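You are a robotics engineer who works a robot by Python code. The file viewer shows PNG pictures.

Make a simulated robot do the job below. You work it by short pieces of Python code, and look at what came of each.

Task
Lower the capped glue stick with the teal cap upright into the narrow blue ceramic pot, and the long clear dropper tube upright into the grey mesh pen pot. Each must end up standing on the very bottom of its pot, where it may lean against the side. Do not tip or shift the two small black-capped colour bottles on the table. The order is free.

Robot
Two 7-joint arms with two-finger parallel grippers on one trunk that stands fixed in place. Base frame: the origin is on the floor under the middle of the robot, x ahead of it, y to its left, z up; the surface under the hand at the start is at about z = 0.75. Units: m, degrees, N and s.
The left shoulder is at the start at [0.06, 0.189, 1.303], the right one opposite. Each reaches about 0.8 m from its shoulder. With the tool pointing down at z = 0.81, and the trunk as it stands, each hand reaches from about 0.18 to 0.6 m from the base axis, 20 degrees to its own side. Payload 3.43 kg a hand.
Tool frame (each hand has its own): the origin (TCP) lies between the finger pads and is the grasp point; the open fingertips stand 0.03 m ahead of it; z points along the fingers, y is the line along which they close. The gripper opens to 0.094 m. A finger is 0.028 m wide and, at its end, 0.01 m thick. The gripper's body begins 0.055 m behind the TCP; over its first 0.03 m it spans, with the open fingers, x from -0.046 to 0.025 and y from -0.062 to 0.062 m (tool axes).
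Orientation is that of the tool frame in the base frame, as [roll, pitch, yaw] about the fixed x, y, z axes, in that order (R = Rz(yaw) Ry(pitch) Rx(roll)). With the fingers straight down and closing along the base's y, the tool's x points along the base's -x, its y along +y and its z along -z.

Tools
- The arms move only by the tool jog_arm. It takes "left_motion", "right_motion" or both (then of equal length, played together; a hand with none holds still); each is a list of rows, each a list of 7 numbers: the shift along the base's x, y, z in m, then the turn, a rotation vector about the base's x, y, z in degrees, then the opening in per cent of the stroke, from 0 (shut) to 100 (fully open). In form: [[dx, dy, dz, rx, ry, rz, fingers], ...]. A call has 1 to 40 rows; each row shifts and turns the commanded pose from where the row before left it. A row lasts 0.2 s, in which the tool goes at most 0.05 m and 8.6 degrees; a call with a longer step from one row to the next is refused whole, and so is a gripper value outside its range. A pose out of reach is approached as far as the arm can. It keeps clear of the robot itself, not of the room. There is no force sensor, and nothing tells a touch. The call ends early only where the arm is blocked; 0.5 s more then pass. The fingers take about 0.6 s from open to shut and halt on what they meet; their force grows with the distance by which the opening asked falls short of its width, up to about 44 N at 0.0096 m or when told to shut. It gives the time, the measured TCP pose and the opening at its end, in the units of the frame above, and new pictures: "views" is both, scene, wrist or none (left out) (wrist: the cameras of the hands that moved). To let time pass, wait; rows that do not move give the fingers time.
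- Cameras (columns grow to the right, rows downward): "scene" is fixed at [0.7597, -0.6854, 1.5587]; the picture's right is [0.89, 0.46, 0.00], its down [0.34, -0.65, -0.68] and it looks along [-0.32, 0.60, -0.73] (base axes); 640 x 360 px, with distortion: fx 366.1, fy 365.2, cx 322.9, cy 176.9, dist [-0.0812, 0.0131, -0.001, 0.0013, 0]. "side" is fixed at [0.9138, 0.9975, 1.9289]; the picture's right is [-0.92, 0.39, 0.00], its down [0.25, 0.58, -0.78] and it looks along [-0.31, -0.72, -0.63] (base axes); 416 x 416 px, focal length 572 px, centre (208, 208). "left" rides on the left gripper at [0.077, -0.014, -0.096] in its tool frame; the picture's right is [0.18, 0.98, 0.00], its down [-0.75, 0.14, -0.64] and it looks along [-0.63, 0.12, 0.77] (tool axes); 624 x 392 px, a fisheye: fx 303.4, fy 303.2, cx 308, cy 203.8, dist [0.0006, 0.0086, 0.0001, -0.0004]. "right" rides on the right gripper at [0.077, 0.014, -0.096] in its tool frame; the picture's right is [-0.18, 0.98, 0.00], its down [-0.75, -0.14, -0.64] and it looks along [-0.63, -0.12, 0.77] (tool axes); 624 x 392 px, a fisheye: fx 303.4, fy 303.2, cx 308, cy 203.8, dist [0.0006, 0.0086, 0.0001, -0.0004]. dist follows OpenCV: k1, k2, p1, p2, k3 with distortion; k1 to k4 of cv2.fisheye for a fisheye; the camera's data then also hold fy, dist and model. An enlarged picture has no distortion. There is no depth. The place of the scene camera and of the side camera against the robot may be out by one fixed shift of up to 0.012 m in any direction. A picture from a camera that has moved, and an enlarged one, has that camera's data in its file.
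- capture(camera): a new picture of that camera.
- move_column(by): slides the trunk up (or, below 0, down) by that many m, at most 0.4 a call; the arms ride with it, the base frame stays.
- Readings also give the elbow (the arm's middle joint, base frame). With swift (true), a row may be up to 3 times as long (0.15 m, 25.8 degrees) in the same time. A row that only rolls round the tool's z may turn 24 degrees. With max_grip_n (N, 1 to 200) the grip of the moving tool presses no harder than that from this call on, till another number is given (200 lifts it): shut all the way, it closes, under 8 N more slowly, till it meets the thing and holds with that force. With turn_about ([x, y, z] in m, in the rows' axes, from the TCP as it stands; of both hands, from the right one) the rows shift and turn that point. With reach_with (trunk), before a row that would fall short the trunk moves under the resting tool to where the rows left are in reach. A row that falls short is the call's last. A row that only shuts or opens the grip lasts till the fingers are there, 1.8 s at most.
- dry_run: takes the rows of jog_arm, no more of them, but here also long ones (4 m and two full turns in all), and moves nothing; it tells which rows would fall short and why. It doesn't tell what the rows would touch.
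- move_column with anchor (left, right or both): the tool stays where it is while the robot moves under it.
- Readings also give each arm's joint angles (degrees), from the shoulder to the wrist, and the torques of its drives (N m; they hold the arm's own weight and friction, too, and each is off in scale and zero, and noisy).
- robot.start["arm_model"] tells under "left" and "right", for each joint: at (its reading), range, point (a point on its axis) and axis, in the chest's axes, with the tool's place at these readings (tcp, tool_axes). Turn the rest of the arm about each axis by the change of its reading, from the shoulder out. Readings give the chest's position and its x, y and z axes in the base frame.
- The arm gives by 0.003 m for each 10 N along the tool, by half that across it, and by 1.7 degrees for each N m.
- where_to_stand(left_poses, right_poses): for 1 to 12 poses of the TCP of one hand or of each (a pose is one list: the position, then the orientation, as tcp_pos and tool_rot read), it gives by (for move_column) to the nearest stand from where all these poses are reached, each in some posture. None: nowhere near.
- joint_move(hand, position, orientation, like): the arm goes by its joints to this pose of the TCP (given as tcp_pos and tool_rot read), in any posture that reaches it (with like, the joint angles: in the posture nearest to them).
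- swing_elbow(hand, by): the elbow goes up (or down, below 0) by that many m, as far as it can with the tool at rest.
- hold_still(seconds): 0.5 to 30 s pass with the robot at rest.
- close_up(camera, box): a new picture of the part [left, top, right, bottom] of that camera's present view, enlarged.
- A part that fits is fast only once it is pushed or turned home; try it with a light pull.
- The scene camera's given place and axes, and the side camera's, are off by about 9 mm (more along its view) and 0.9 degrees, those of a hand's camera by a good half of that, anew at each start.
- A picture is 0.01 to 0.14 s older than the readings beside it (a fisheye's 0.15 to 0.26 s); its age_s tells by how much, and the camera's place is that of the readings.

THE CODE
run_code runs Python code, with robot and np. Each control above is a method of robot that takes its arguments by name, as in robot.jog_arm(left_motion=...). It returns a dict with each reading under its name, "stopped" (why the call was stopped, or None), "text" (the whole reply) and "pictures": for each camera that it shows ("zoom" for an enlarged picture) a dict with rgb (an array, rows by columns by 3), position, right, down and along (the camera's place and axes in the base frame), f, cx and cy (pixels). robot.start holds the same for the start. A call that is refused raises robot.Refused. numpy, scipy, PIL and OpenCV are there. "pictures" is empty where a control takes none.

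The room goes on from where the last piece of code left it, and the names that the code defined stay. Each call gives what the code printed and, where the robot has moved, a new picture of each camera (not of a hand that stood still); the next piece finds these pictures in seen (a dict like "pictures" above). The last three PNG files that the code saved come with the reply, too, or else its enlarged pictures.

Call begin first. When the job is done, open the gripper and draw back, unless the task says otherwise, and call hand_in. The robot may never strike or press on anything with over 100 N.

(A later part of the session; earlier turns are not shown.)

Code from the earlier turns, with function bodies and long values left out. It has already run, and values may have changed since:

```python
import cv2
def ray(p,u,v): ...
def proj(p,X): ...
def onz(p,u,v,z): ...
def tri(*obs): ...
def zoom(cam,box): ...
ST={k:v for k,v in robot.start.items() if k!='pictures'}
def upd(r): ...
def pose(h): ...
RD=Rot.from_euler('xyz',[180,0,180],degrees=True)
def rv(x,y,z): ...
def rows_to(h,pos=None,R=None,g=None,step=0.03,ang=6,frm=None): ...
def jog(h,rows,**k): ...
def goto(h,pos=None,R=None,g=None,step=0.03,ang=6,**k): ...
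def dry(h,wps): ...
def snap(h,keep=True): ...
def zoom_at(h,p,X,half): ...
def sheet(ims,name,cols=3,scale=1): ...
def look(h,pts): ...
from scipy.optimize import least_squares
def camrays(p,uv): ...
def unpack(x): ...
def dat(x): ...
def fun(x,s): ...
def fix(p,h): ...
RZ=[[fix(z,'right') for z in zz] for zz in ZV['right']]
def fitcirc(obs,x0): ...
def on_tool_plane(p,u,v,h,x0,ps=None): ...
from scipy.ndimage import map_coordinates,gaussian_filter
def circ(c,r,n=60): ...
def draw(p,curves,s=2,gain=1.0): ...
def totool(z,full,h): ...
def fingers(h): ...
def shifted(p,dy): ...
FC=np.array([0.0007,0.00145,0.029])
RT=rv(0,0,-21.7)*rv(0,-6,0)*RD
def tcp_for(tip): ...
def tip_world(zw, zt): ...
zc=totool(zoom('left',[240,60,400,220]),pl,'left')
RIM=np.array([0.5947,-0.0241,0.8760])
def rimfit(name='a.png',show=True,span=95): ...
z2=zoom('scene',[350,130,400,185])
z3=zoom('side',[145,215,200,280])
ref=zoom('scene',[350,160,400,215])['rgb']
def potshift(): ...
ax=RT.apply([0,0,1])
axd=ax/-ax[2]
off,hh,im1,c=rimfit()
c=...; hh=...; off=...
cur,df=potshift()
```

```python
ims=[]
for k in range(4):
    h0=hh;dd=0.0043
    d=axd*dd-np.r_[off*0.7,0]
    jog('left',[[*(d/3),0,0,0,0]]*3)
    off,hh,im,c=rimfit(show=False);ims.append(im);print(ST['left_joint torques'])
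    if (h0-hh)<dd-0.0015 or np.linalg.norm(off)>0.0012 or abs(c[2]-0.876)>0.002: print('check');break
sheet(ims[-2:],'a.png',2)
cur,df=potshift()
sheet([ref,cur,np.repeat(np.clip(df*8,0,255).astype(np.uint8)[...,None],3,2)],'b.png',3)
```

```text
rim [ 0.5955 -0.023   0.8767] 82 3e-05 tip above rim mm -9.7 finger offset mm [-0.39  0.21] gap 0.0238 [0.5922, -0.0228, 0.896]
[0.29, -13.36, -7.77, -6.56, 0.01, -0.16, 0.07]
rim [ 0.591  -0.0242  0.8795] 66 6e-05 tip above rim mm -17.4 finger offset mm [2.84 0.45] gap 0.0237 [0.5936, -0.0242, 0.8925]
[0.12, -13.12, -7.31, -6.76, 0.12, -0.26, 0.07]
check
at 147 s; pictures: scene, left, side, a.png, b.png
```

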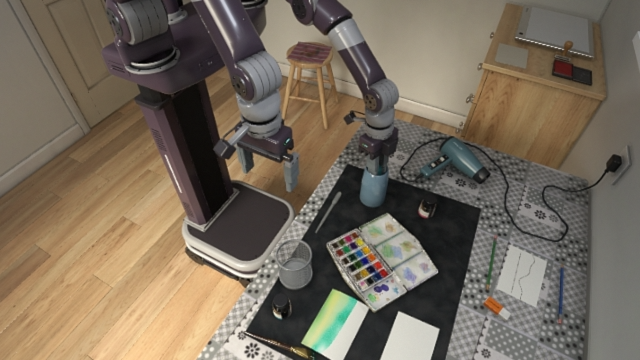

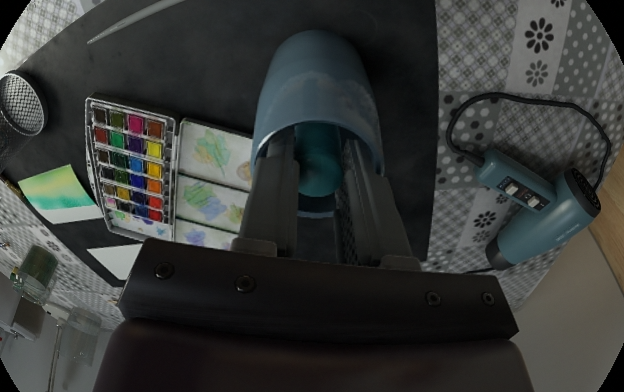

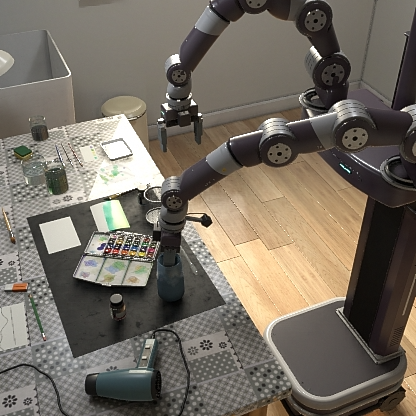

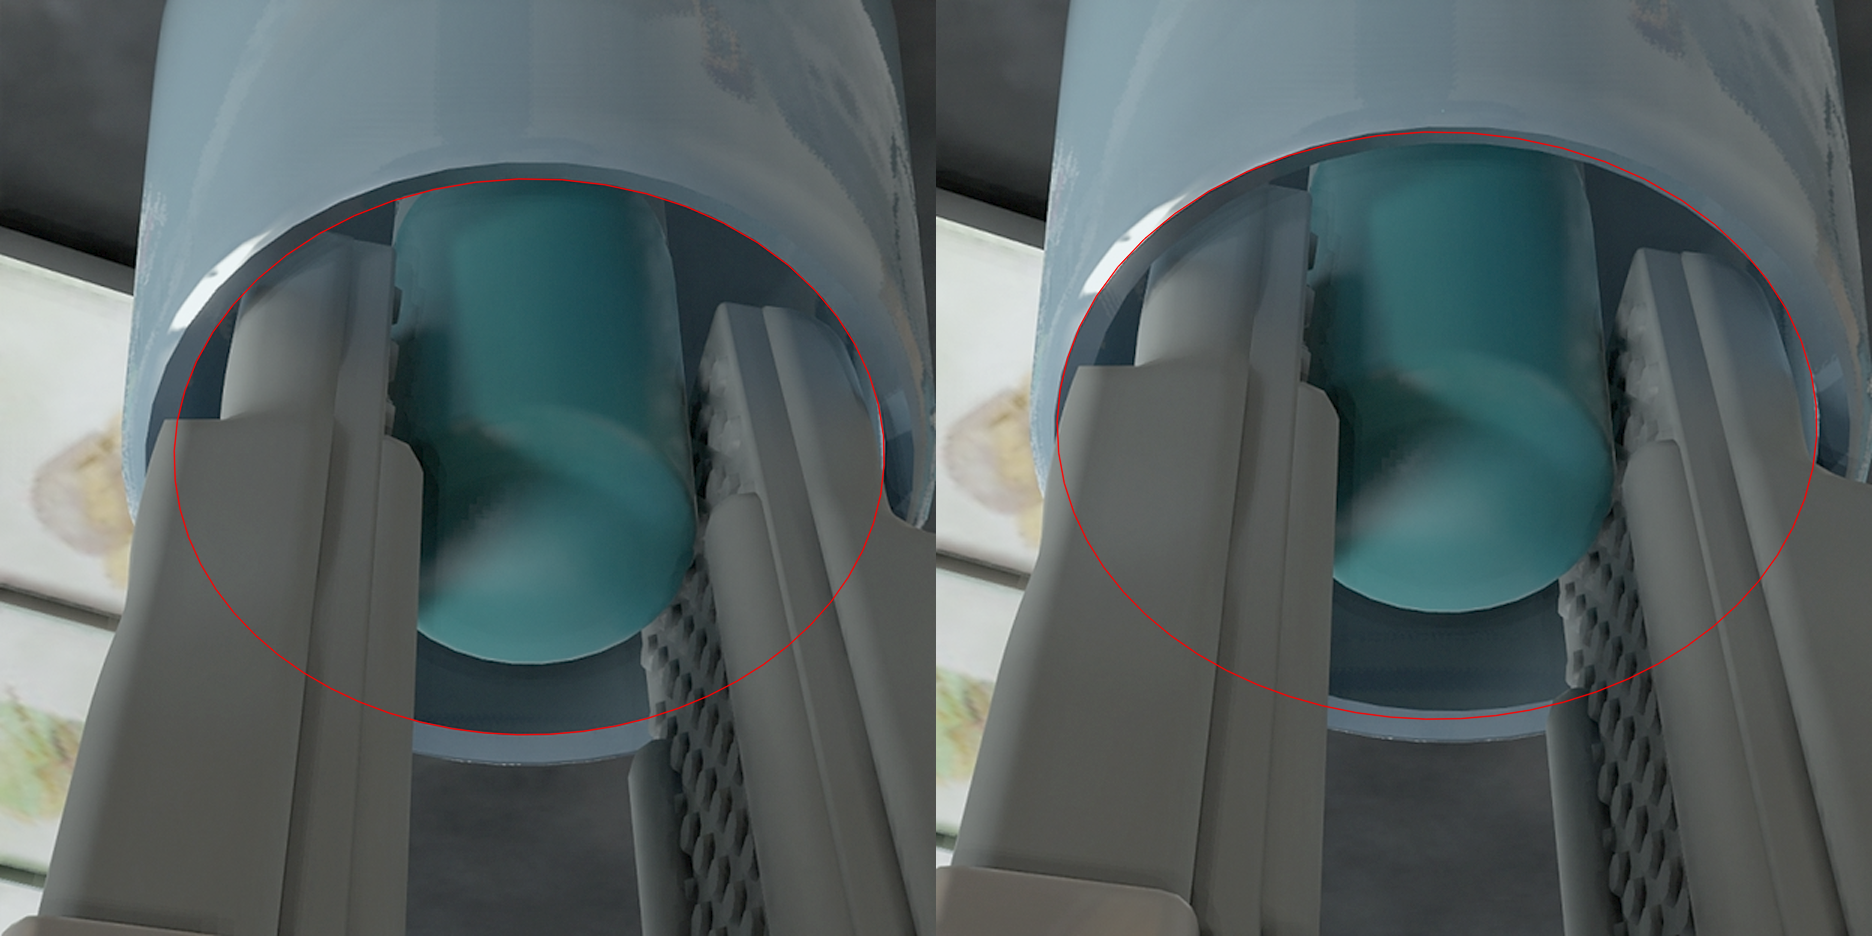

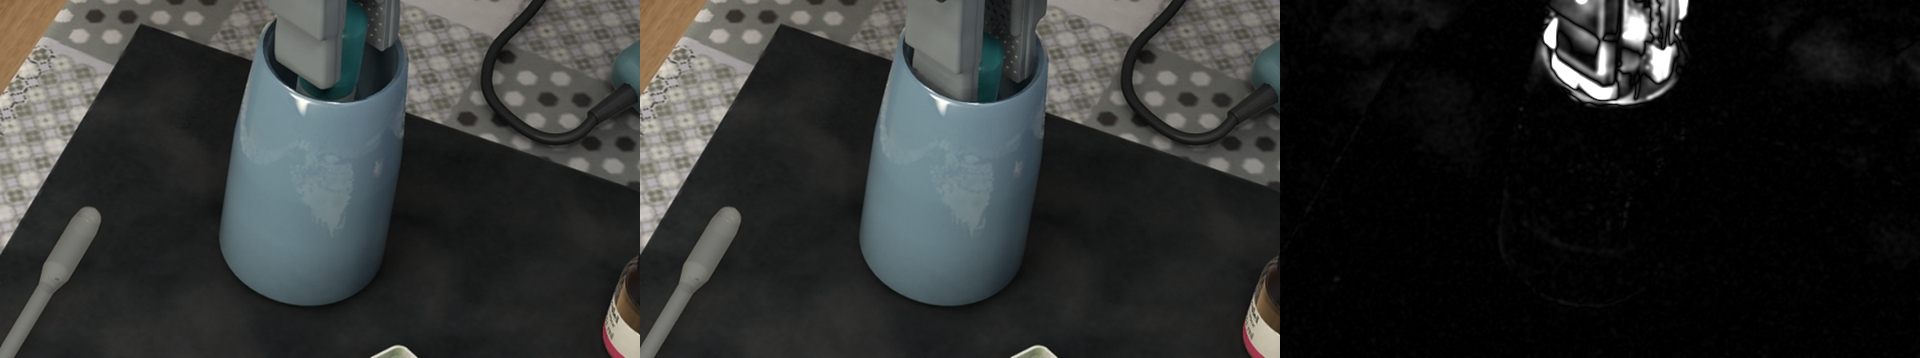

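```python
import inspect
def rimfit(name='a.png',show=True,span=75):
    pl=snap('left',False)
    z=zoom_at('left',pl,RIM,78);zt=totool(z,pl,'left');zw=fix(z,'left')
    rgb=gaussian_filter(zw['rgb'].astype(float),(0.8,0.8,0))
    a0=np.arctan2(*RT.apply([1,0,0])[[1,0]])
    A=a0+np.radians(np.r_[np.linspace(-span,span,70),180+np.linspace(-16,16,30)]);U=np.stack([np.cos(A),np.sin(A),0*A],1)
    def samp(X):
        uv=proj(zw,X);return np.stack([map_coordinates(rgb[...,k],[uv[:,1],uv[:,0]],order=1,mode='nearest') for k in range(3)],1)
    def edge(c,r,w=0.0002):
        a,b=samp(c+U*(r+w)),samp(c+U*(r-w))
        return np.clip(np.linalg.norm(a-b,axis=1),0,14)*(a[:,2]-a[:,0]>6)
    res_=[]
    for dz in np.arange(-0.0015,0.0016,0.0005):
      for dx in np.arange(-0.002,0.0021,0.0002):
        for dy in np.arange(-0.002,0.0021,0.0002):
            c=RIM+[dx,dy,dz];res_.append((edge(c,0.0271).sum(),*c))
    c=np.array(max(res_)[1:])
    for wd in(0.0004,0.0003):
        pts_=[]
        for u in U:
            X=c+np.linspace(0.0271-wd,0.0271+wd,31)[:,None]*u;S=samp(X)
            gg=np.linalg.norm(np.gradient(S,axis=0),axis=1);k=gg.argmax()
            if gg[k]>0.3 and 1<k<29 and S[-1,2]-S[-1,0]>6: pts_.append(proj(zw,X[k])[0])
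        D=camrays(zw,np.array(pts_));o=zw['position']
        def f(x):
            X=o+D*((x[2]-o[2])/D[:,2])[:,None];return np.r_[np.hypot(X[:,0]-x[0],X[:,1]-x[1])-0.0271,(x[2]-RIM[2])*0.05]
        s=least_squares(f,c,loss='cauchy',f_scale=0.0001,x_scale=0.001);c=s.x
    tw=tip_world(zw,zt);ax=RT.apply([0,0,1])
    cross=tw+ax*(c[2]-tw[2])/ax[2] if tw[2]<c[2] else tw
    off=(cross-c)[:2]
    print('rim',c,len(pts_),np.median(abs(s.fun)).round(5),'tip above rim mm',round((tw[2]-c[2])*1000,1),'finger offset mm',(off*1000).round(2),'gap',ST['left_finger_gap'],ST['left_tcp_pos'])
    im=draw(zw,[circ(c,0.0271)],s=1.5,gain=1.5)
    if show: sheet([im],name,1)
    return off,tw[2]-c[2],im,c
RIM=np.array([0.5950,-0.0237,0.8760])
off,hh,im,c=rimfit(show=False);ims=[im]
for k in range(3):
    if np.linalg.norm(off)>0.0012 or abs(c[2]-0.876)>0.002: print('check');break
    h0=hh;dd=min(0.0035,hh+0.0235)
    if dd<0.001:break
    d=axd*dd-np.r_[off*0.6,0]
    jog('left',[[*(d/3),0,0,0,0]]*3)
    off,hh,im,c=rimfit(show=False);ims.append(im);print(ST['left_joint torques'])
    if (h0-hh)<dd-0.0012: print('lag');break
sheet(ims[-2:],'a.png',2)
cur,df=potshift()
z3=zoom('side',[145,215,200,280])
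sheet([cur,np.repeat(np.clip(df*8,0,255).astype(np.uint8)[...,None],3,2),z3],'b.png',3)
```

```text
rim [ 0.5941 -0.0238  0.8758] 91 3e-05 tip above rim mm -13.7 finger offset mm [ 0.09 -0.12] gap 0.0237 [0.5936, -0.0242, 0.8925]
rim [ 0.5945 -0.0228  0.8762] 92 2e-05 tip above rim mm -16.4 finger offset mm [-0.79 -0.36] gap 0.0237 [0.5919, -0.0255, 0.8897]
[0.06, -13.23, -7.33, -6.57, 0.05, -0.26, 0.03]
rim [ 0.5963 -0.0238  0.8764] 83 3e-05 tip above rim mm -20.2 finger offset mm [0.21 0.84] gap 0.0238 [0.5936, -0.0248, 0.8852]
[0.25, -13.32, -7.19, -6.44, 0.02, -0.18, 0.08]
rim [ 0.5928 -0.024   0.8774] 69 7e-05 tip above rim mm -25.4 finger offset mm [2.17 0.46] gap 0.0237 [0.5946, -0.0252, 0.8808]
[0.17, -13.26, -7.58, -6.82, 0.04, -0.3, 0.08]
at 152 s; pictures: scene, left, side, a.png, b.png
```

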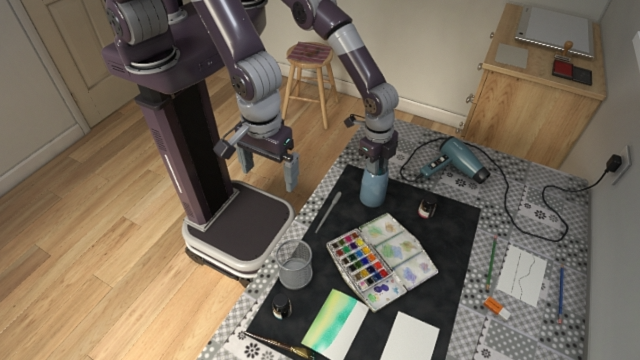

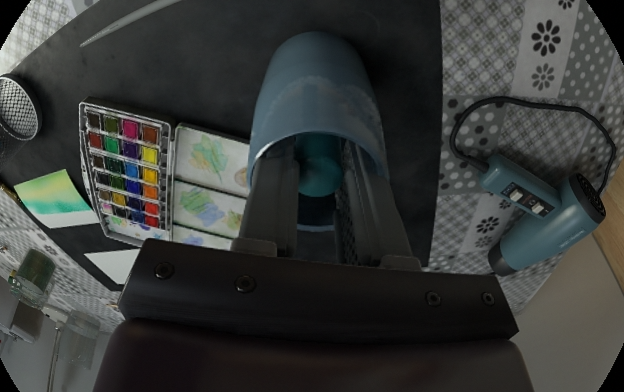

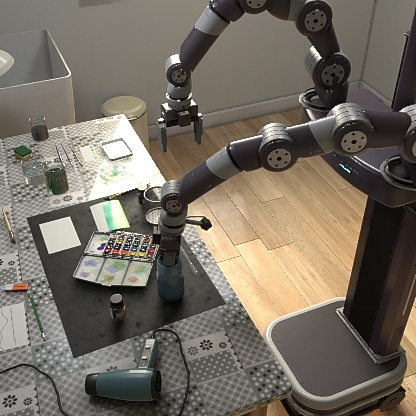

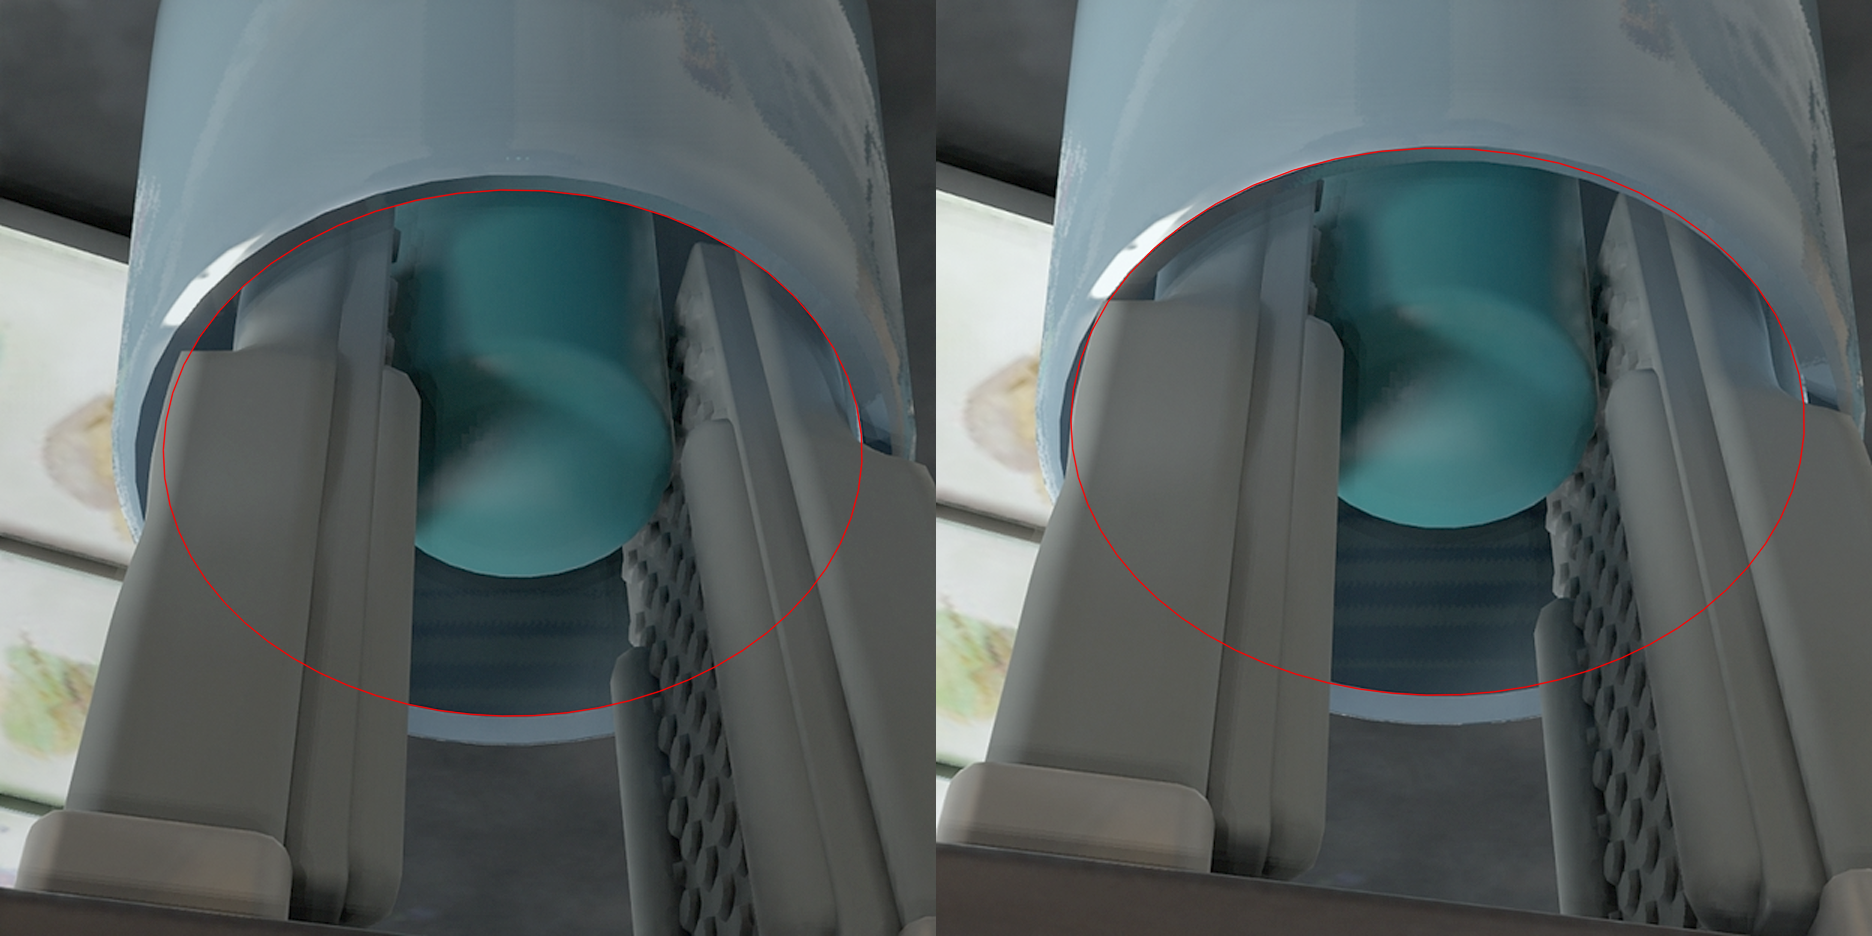

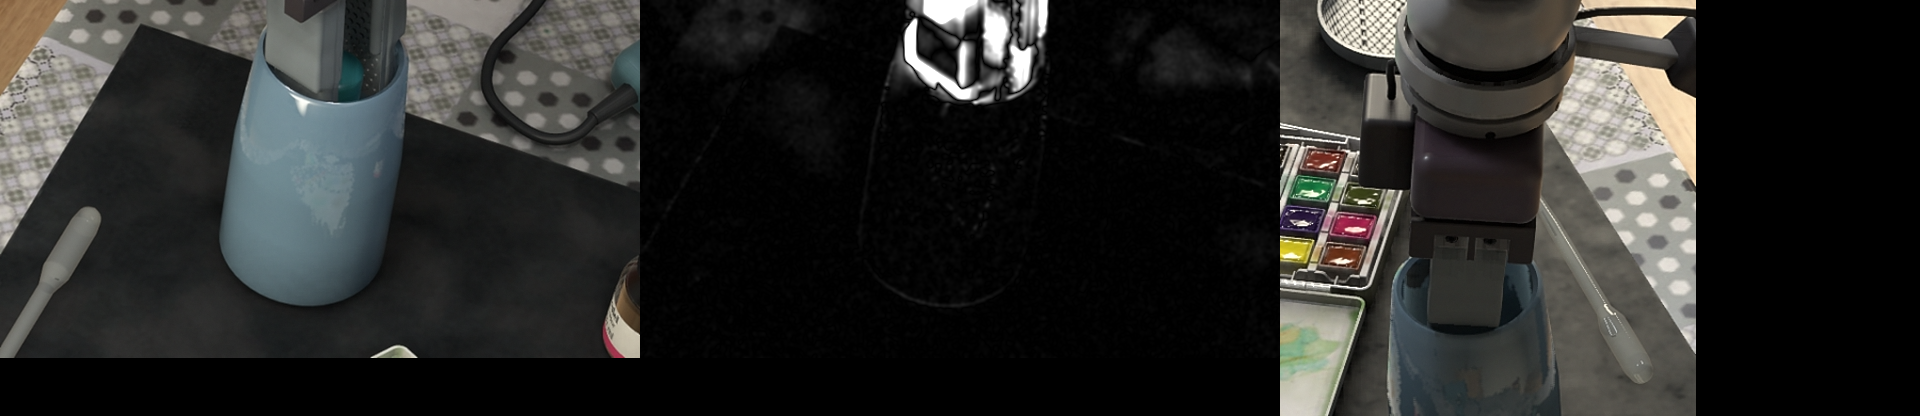

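```python
jog('left',[[0,0,0,0,0,0,0]],max_grip_n=6)
print(ST['left_finger_gap'])
jog('left',[[0,0,0,0,0,0,28.8]])
print(ST['left_finger_gap'])
upd(robot.hold_still(seconds=1.5))
pl=snap('left',False);print(ST['left_finger_gap'],ST['left_tcp_pos'])
z=zoom_at('left',pl,RIM,78)
cur,df=potshift()
sheet([(255*(z['rgb']/255.)**0.65).astype(np.uint8),cur,np.repeat(np.clip(df*8,0,255).astype(np.uint8)[...,None],3,2)],'b.png',3)
```

```text
0.0241
0.026
0.026 [0.5949, -0.0251, 0.8805]
at 155 s; pictures: scene, side, b.png
```

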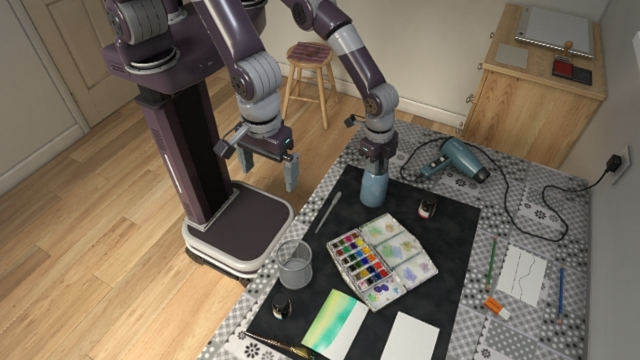

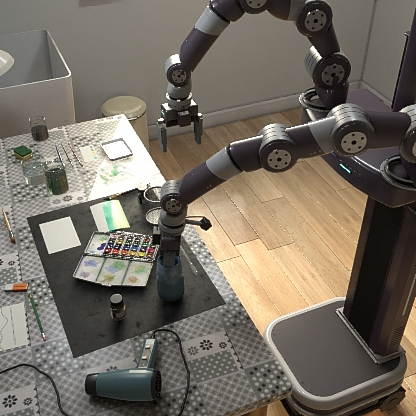

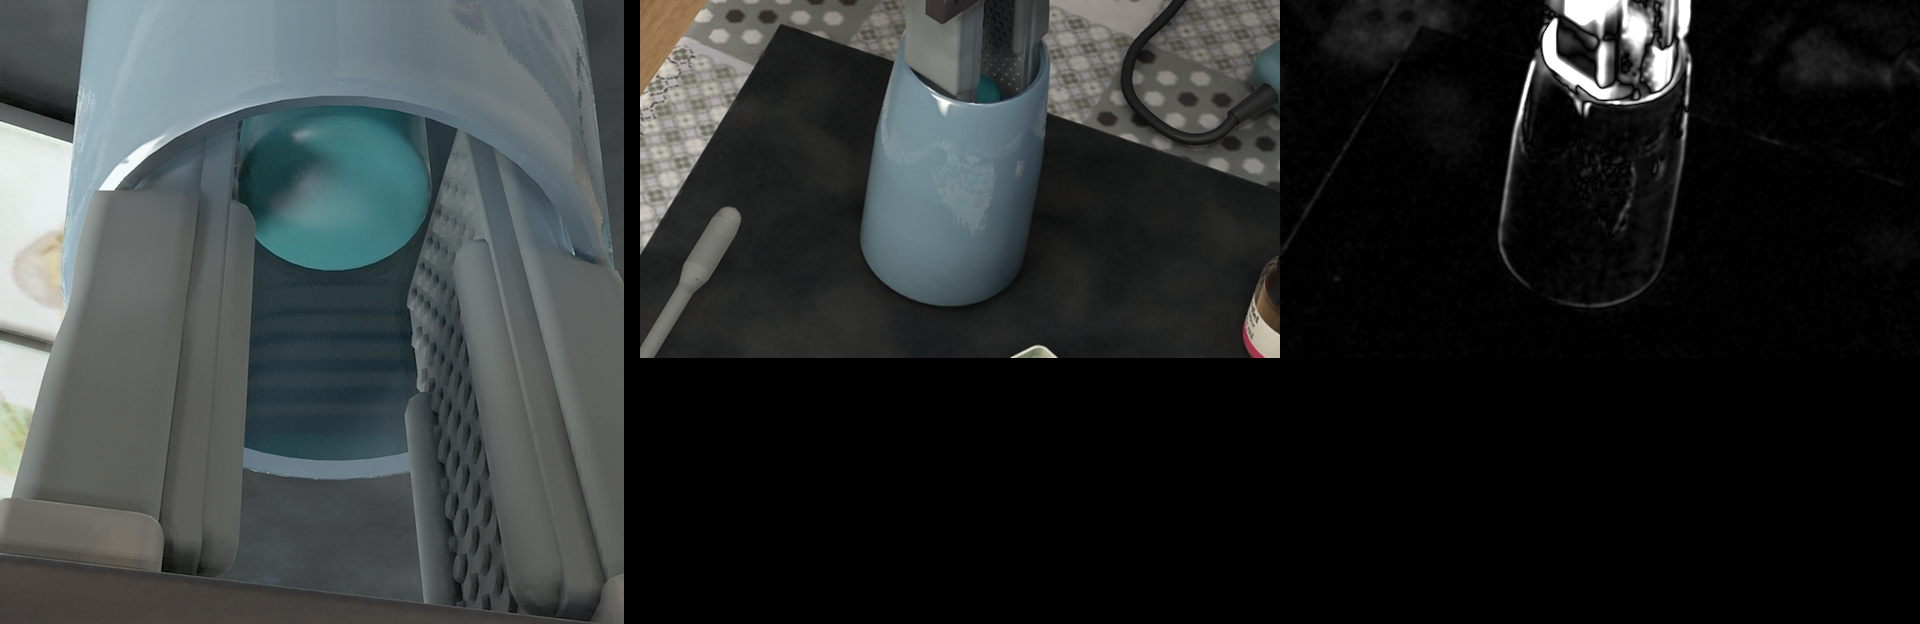

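```python
jog('left',[[0,0,0,0,0,0,24]]);print(ST['left_finger_gap'])
jog('left',[[*(-axd*0.002),0,0,0,24]]*3);print(ST['left_finger_gap'])
jog('left',[[0,0,0,0,0,0,16]]);print(ST['left_finger_gap'])
pl=snap('left',False);z=zoom_at('left',pl,RIM,78)
cur0,df0=potshift()
if ST['left_finger_gap']<0.018:
    jog('left',[[*(-axd*0.005),0,0,0,16]]*6)
    jog('left',[[0,0,0.02,0,0,0,16]]*5)
print(ST['left_tcp_pos'])
cur,df=potshift()
sheet([(255*(z['rgb']/255.)**0.65).astype(np.uint8),cur,np.repeat(np.clip(df*8,0,255).astype(np.uint8)[...,None],3,2)],'b.png',3)
```

```text
0.0243
0.0243
0.0243
[0.5936, -0.024, 0.8881]
at 158 s; pictures: scene, left, side, b.png
```

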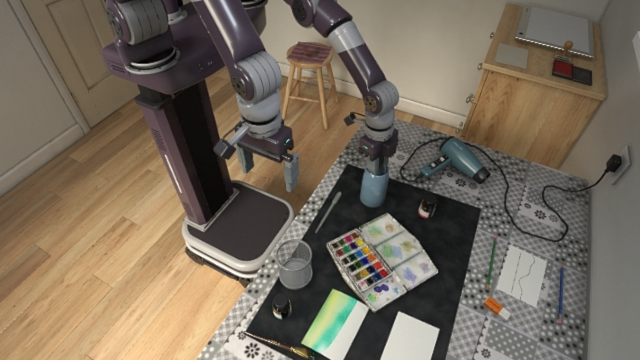

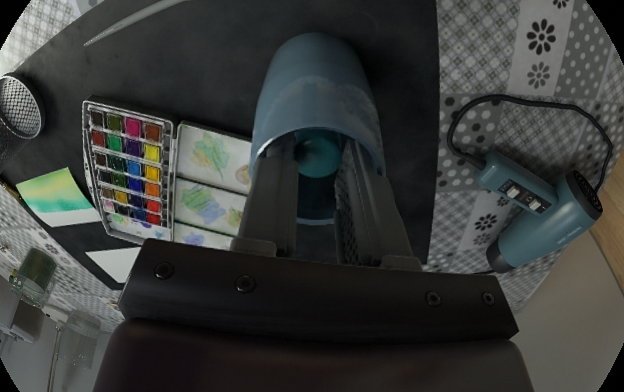

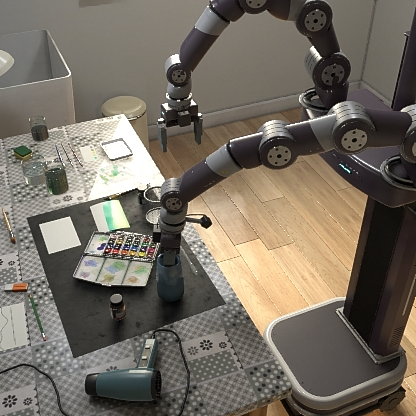

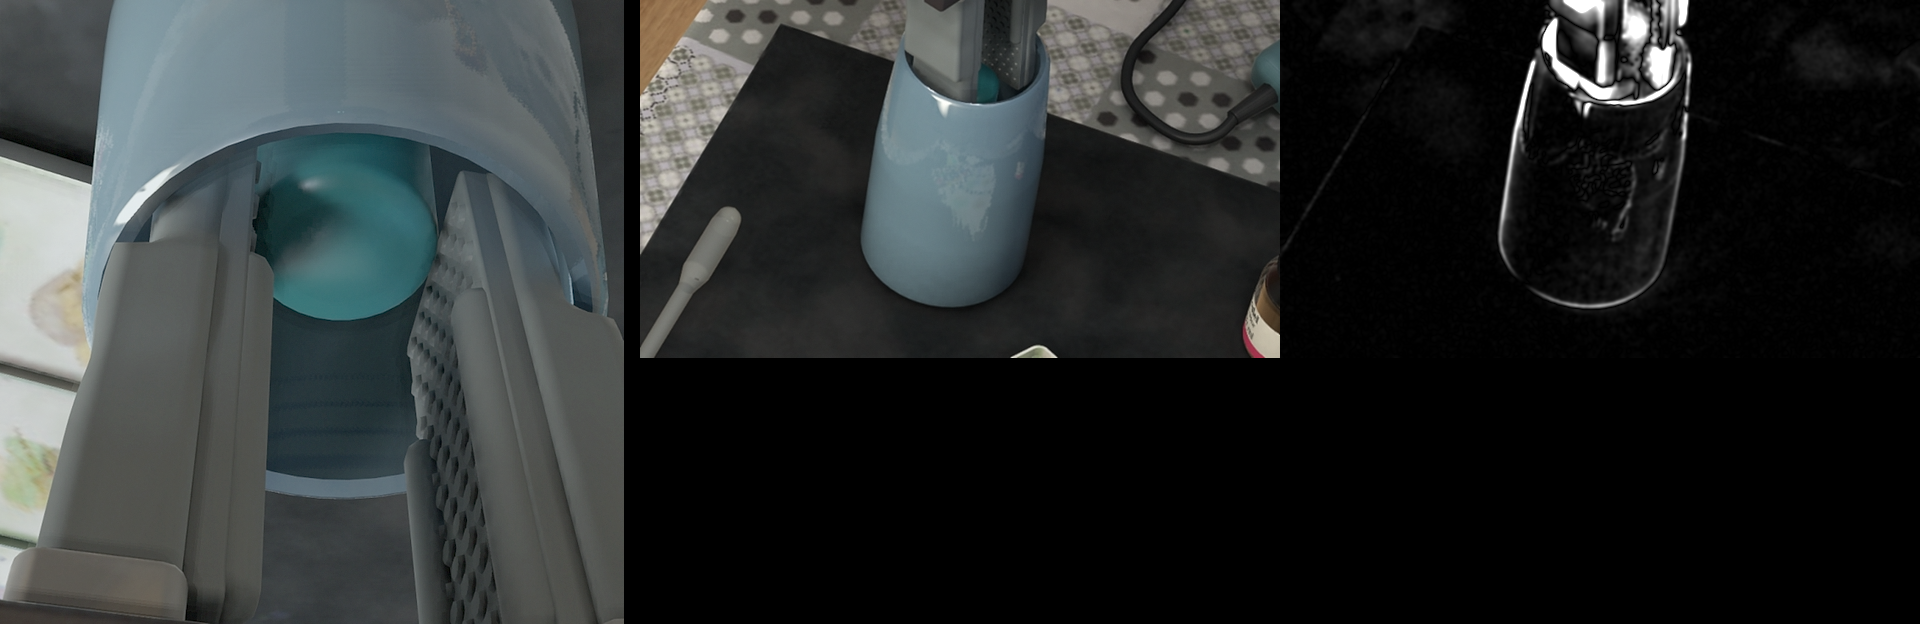

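```python
pl=snap('left',False)
zn=totool(zoom('left',[240,60,400,220]),pl,'left')
sheet([(255*(zc['rgb']/255.)**0.65).astype(np.uint8),(255*(zn['rgb']/255.)**0.65).astype(np.uint8)],'a.png',2,1.5)
print(ST['left_tcp_pos'])
```

```text
[0.5936, -0.0239, 0.888]
at 158 s; pictures: scene, side, a.png
```

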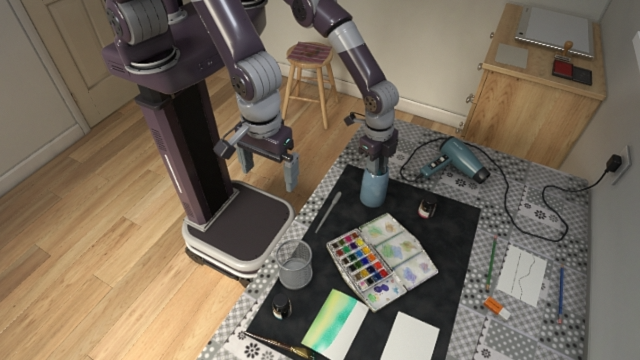

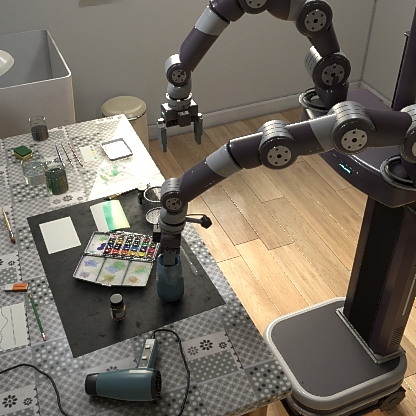

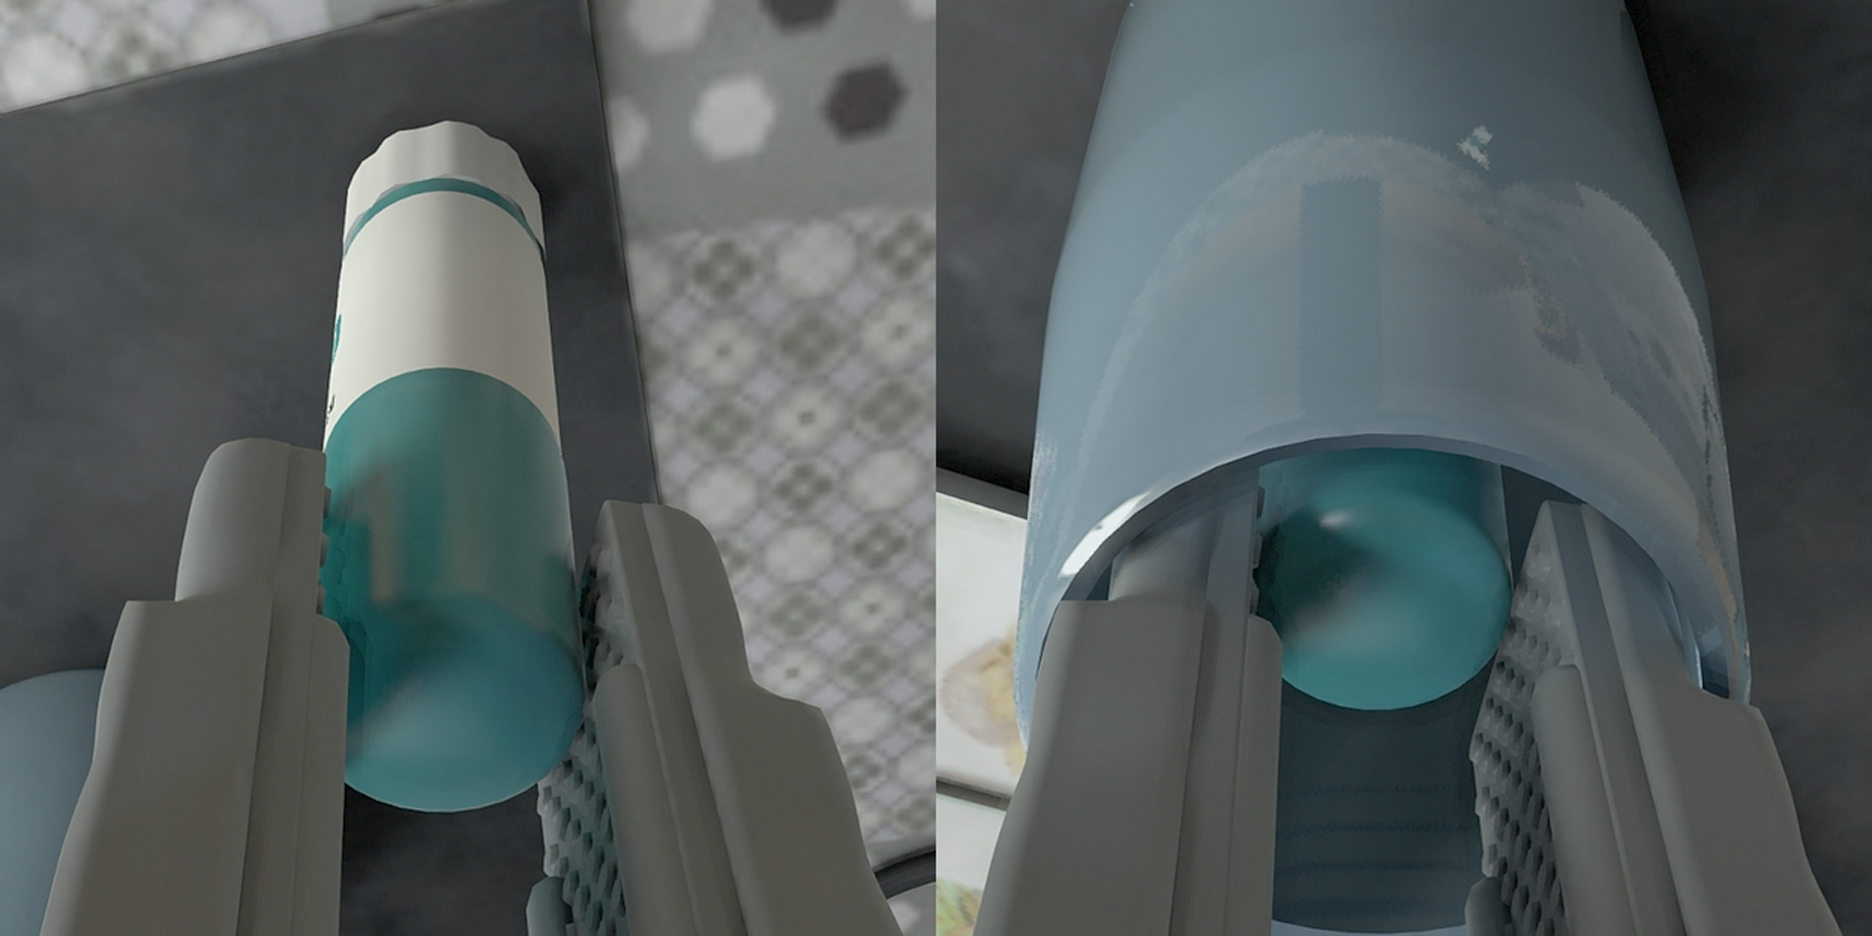

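```python
def toolworld(zt,P,R):
    q=dict(zt);q['position']=P+R.apply(zt['position'])
    for k in('right','down','along'):q[k]=R.apply(zt[k])
    return q
def capfit(p,uvs,r=0.0123,x0=[0,0,0.01]):
    D=camrays(p,np.array(uvs));o=p['position']
    def f(x):
        X=o+D*((x[2]-o[2])/D[:,2])[:,None];return np.hypot(X[:,0]-x[0],X[:,1]-x[1])-r
    s=least_squares(f,x0,x_scale=0.001);return s.x,abs(s.fun).max()
O=-RT.apply(FC)
A=toolworld(zc,O,RT);B=toolworld(zn,O,RT)
def edgepts(p,c,dirs,rng):
    g=gaussian_filter(p['rgb'].astype(float),(0.8,0.8,0));out=[]
    for a in np.radians(dirs):
        rr=np.linspace(*rng,200);u=c[0]+rr*np.cos(a);v=c[1]+rr*np.sin(a)
        s=map_coordinates(g[...,1]-g[...,0]*0.5,[v,u],order=1);k=np.gradient(s).argmin();out.append((u[k],v[k]))
    return out
ea=edgepts(zc,(455/1.5,695/1.5),np.linspace(-5,125,30),(70,92));eb=edgepts(zn,((1385-936)/1.5,595/1.5),np.linspace(-5,135,30),(68,90))
print(capfit(A,ea),capfit(B,eb))
ca=capfit(A,ea)[0];cb=capfit(B,eb)[0]
sheet([draw(A,[circ(ca,0.0123)],1.5,1.5),draw(B,[circ(cb,0.0123)],1.5,1.5)],'a.png',2)
```

```text
(array([-0.0001,  0.0002,  0.0154]), np.float64(0.0009225179483335812)) (array([0.0002, 0.0002, 0.0007]), np.float64(0.00023541135032998511))
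at 158 s; pictures: a.png
```

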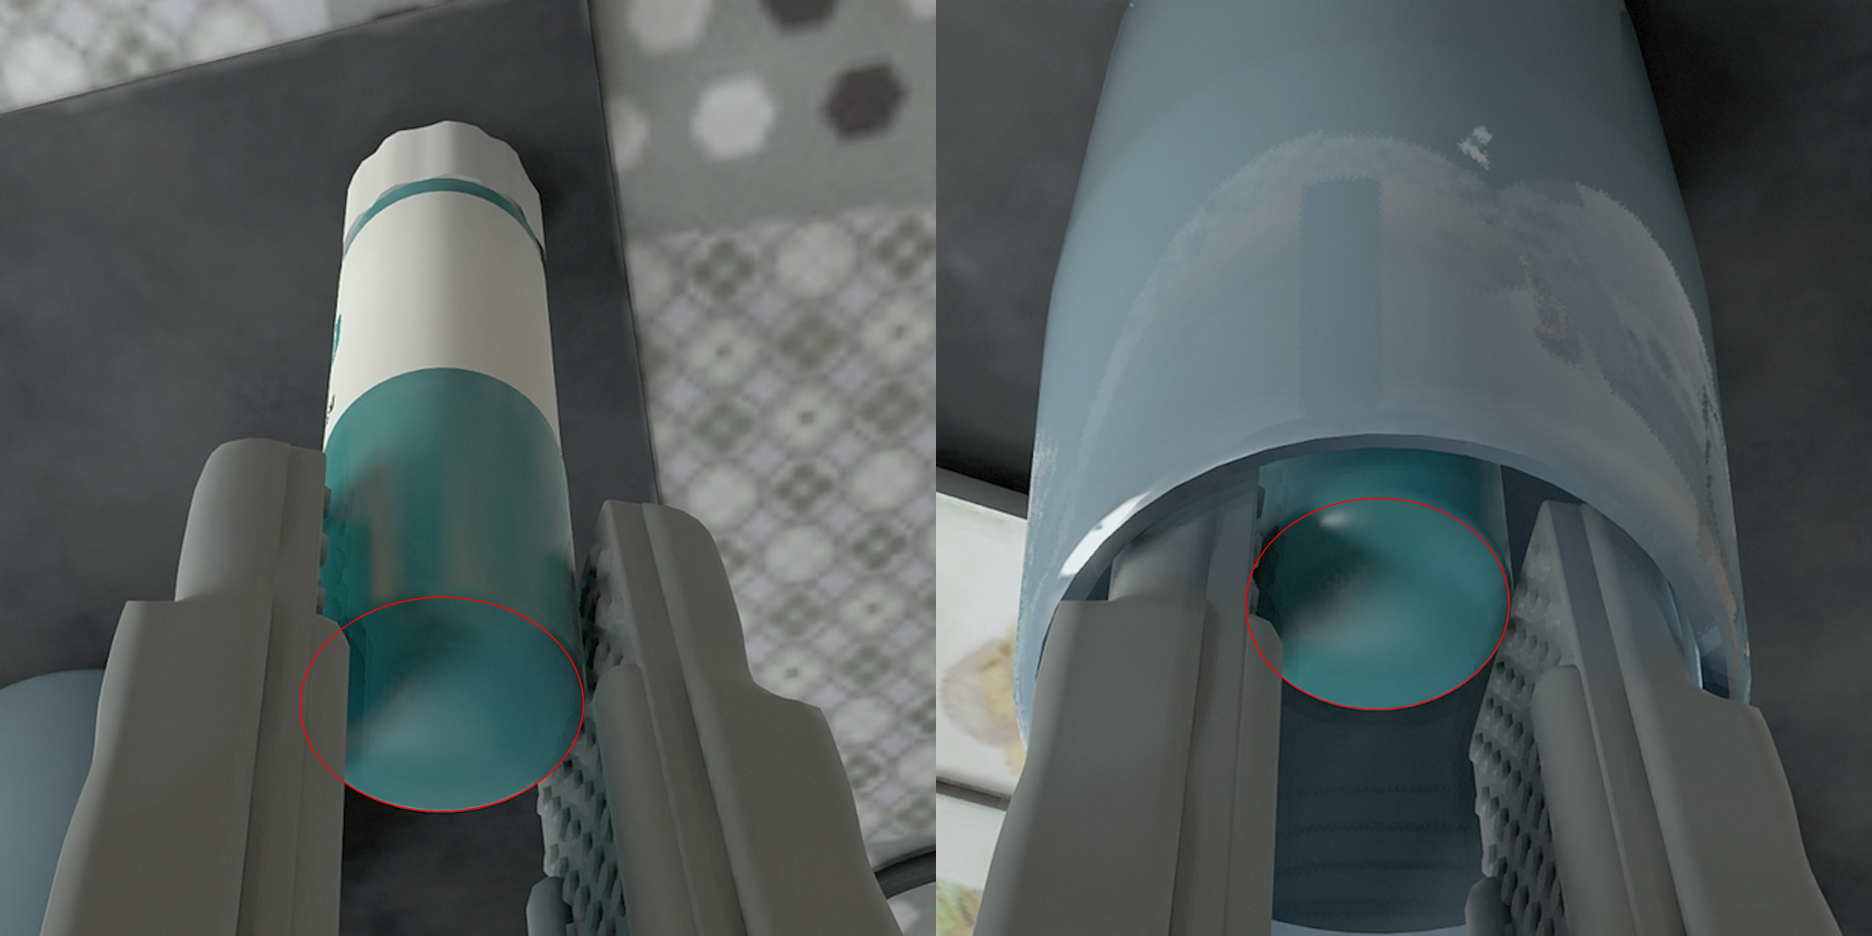

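```python
jog('left',[[*(axd*0.002),0,0,0,16]]*3);print(ST['left_finger_gap'],ST['left_tcp_pos'])
upd(robot.hold_still(seconds=0.5))
jog('left',[[0,0,0,0,0,0,26.9]]);upd(robot.hold_still(seconds=1.0));print(ST['left_finger_gap'])
pl=snap('left',False);za=totool(zoom('left',[240,60,400,220]),pl,'left')
jog('left',[[*(-axd*0.002),0,0,0,26.9]]*5);print(ST['left_finger_gap'],ST['left_tcp_pos'])
pl=snap('left',False);zb=totool(zoom('left',[240,60,400,220]),pl,'left')
cur,df=potshift()
sheet([(255*(za['rgb']/255.)**0.65).astype(np.uint8),(255*(zb['rgb']/255.)**0.65).astype(np.uint8),cur],'a.png',3)
```

```text
0.0241 [0.5946, -0.0245, 0.8819]
0.0242
0.0237 [0.5947, -0.0247, 0.8916]
at 164 s; pictures: scene, left, side, a.png
```

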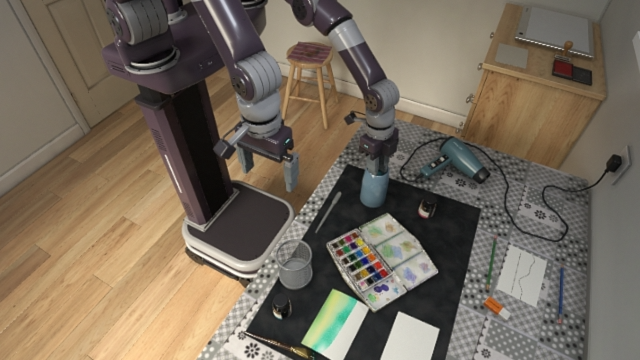

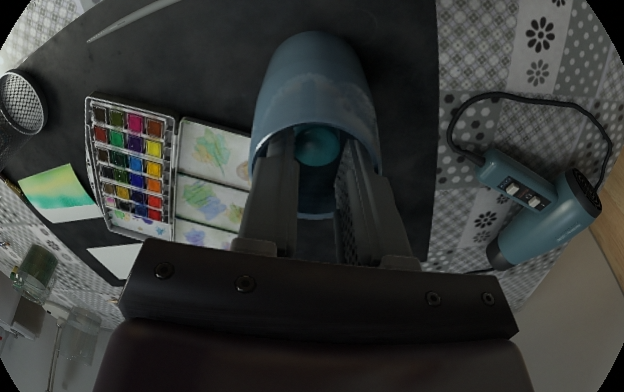

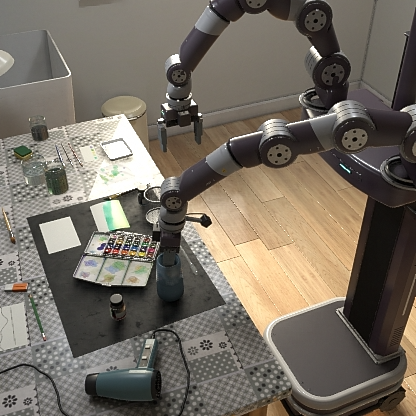

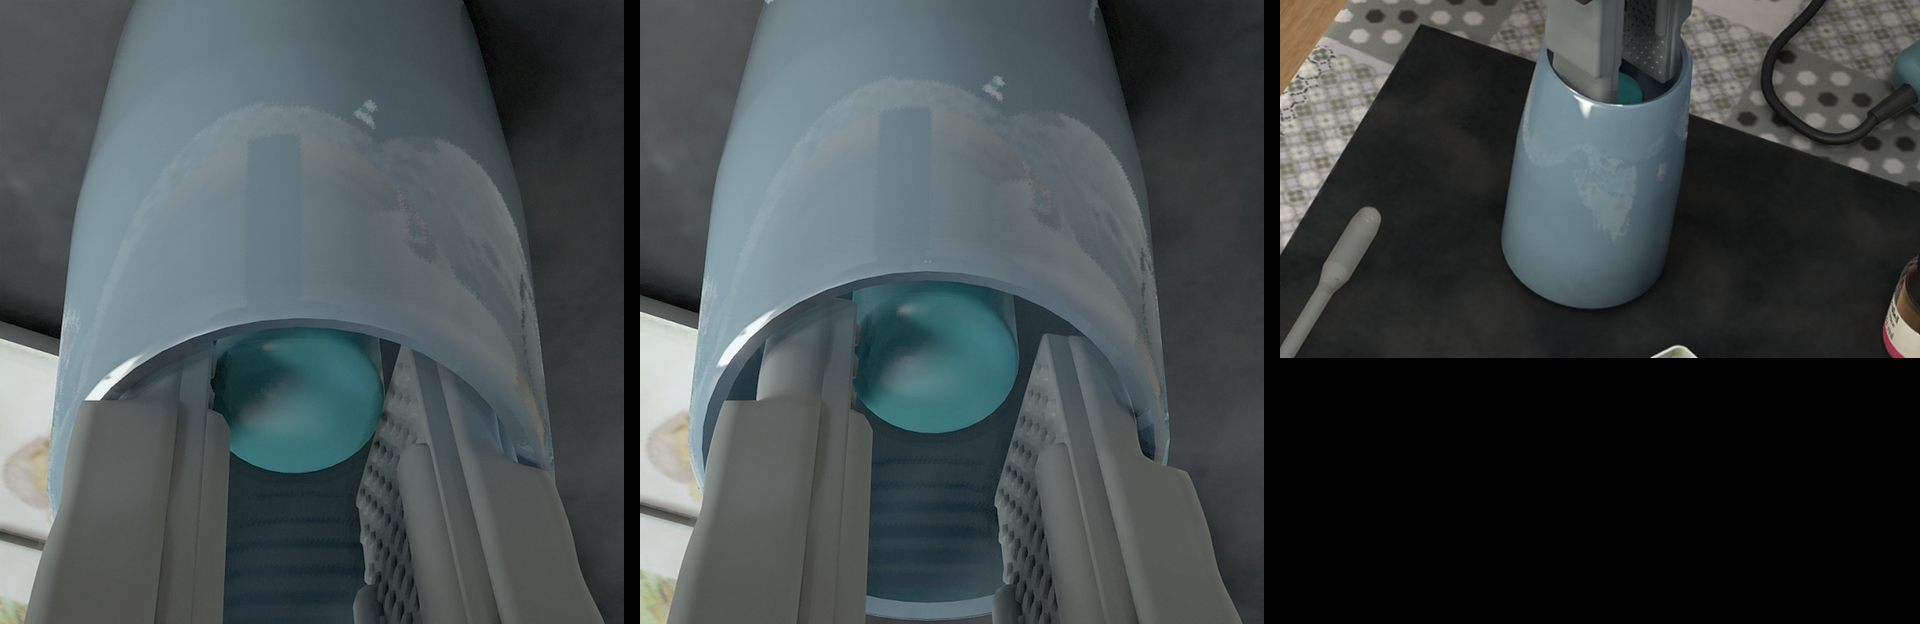

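```python
jog('left',[[0,0,0,0,0,0,15]]);upd(robot.hold_still(seconds=0.5));print(ST['left_finger_gap'])
if ST['left_finger_gap']<0.018:
    jog('left',[[*(-axd*0.005),0,0,0,15]]*5)
    jog('left',[[0,0,0.018,0,0,0,15]]*5)
    jog('left',[[0,0,0,0,0,0,100]],max_grip_n=200)
    pl=snap('left',False);zq=fix(zoom_at('left',pl,RIM,60),'left')
    cur,df=potshift()
    sheet([(255*(zq['rgb']/255.)**0.65).astype(np.uint8),cur],'a.png',2)
print(ST['left_tcp_pos'])
```

```text
0.0149
[0.5915, -0.0231, 1.007]
at 170 s; pictures: scene, left, side, a.png
```

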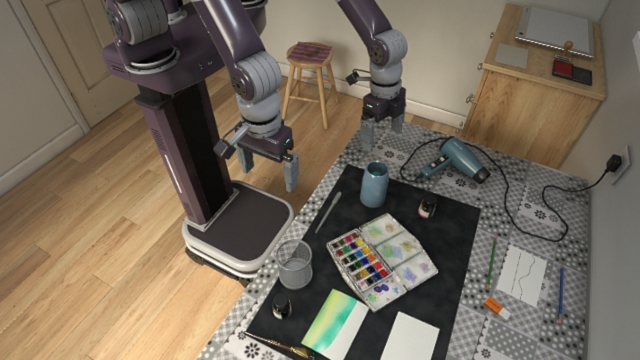

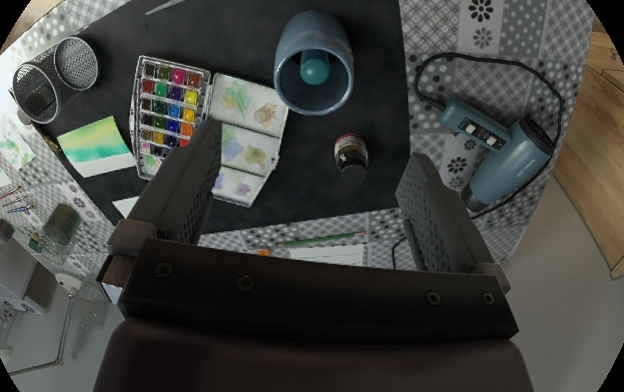

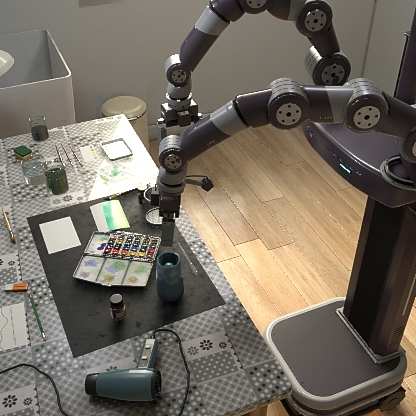

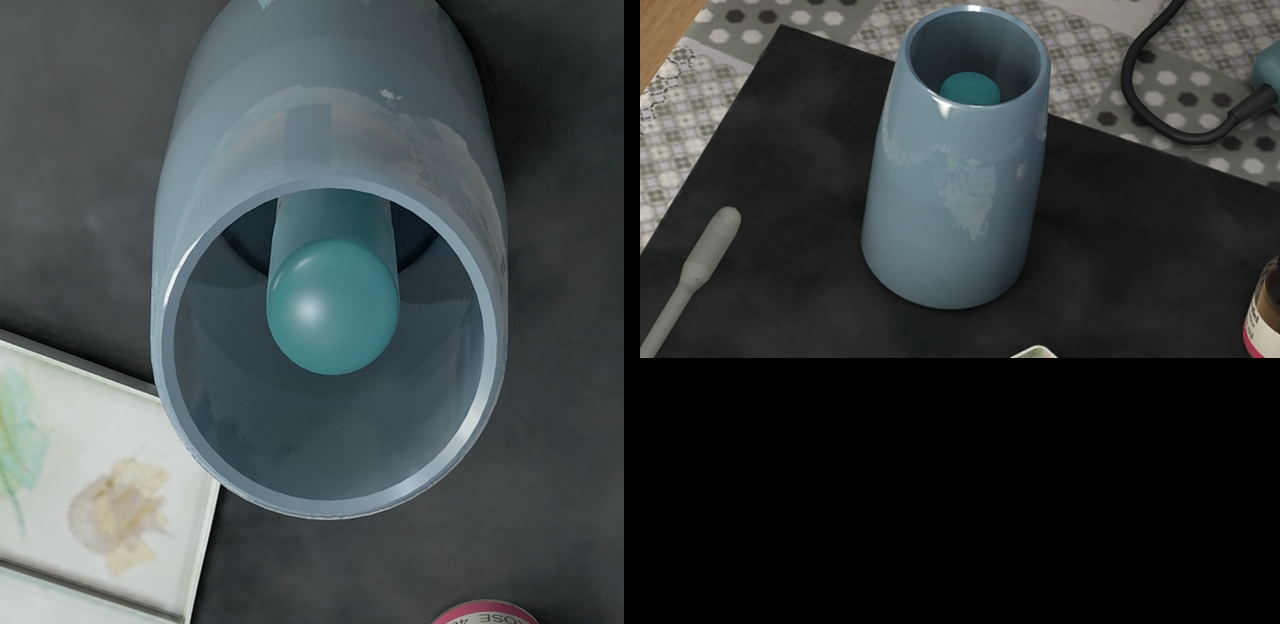

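```python
print('cap',capfit(zq,[(267,305),(333,375),(400,307),(287,357),(380,357)],x0=[0.596,-0.024,0.85]))
goto('left',[0.50,0.10,1.06],RT)
goto('left',[0.42,0.26,1.06],RD)
sheet([RZ[0][0],RZ[2][0],RZ[6][0],RZ[1][1],RZ[3][1],RZ[5][1]],'a.png',3)
```

```text
cap (array([ 0.5957, -0.0235,  0.8566]), np.float64(0.00014291343351430577))
left [0.4995, 0.0982, 1.0592] [179.9, 6.0, 158.1] 0.0939
left [0.4205, 0.2624, 1.0582] [-179.7, -0.1, 179.8] 0.0939
at 174 s; pictures: scene, left, side, a.png
```

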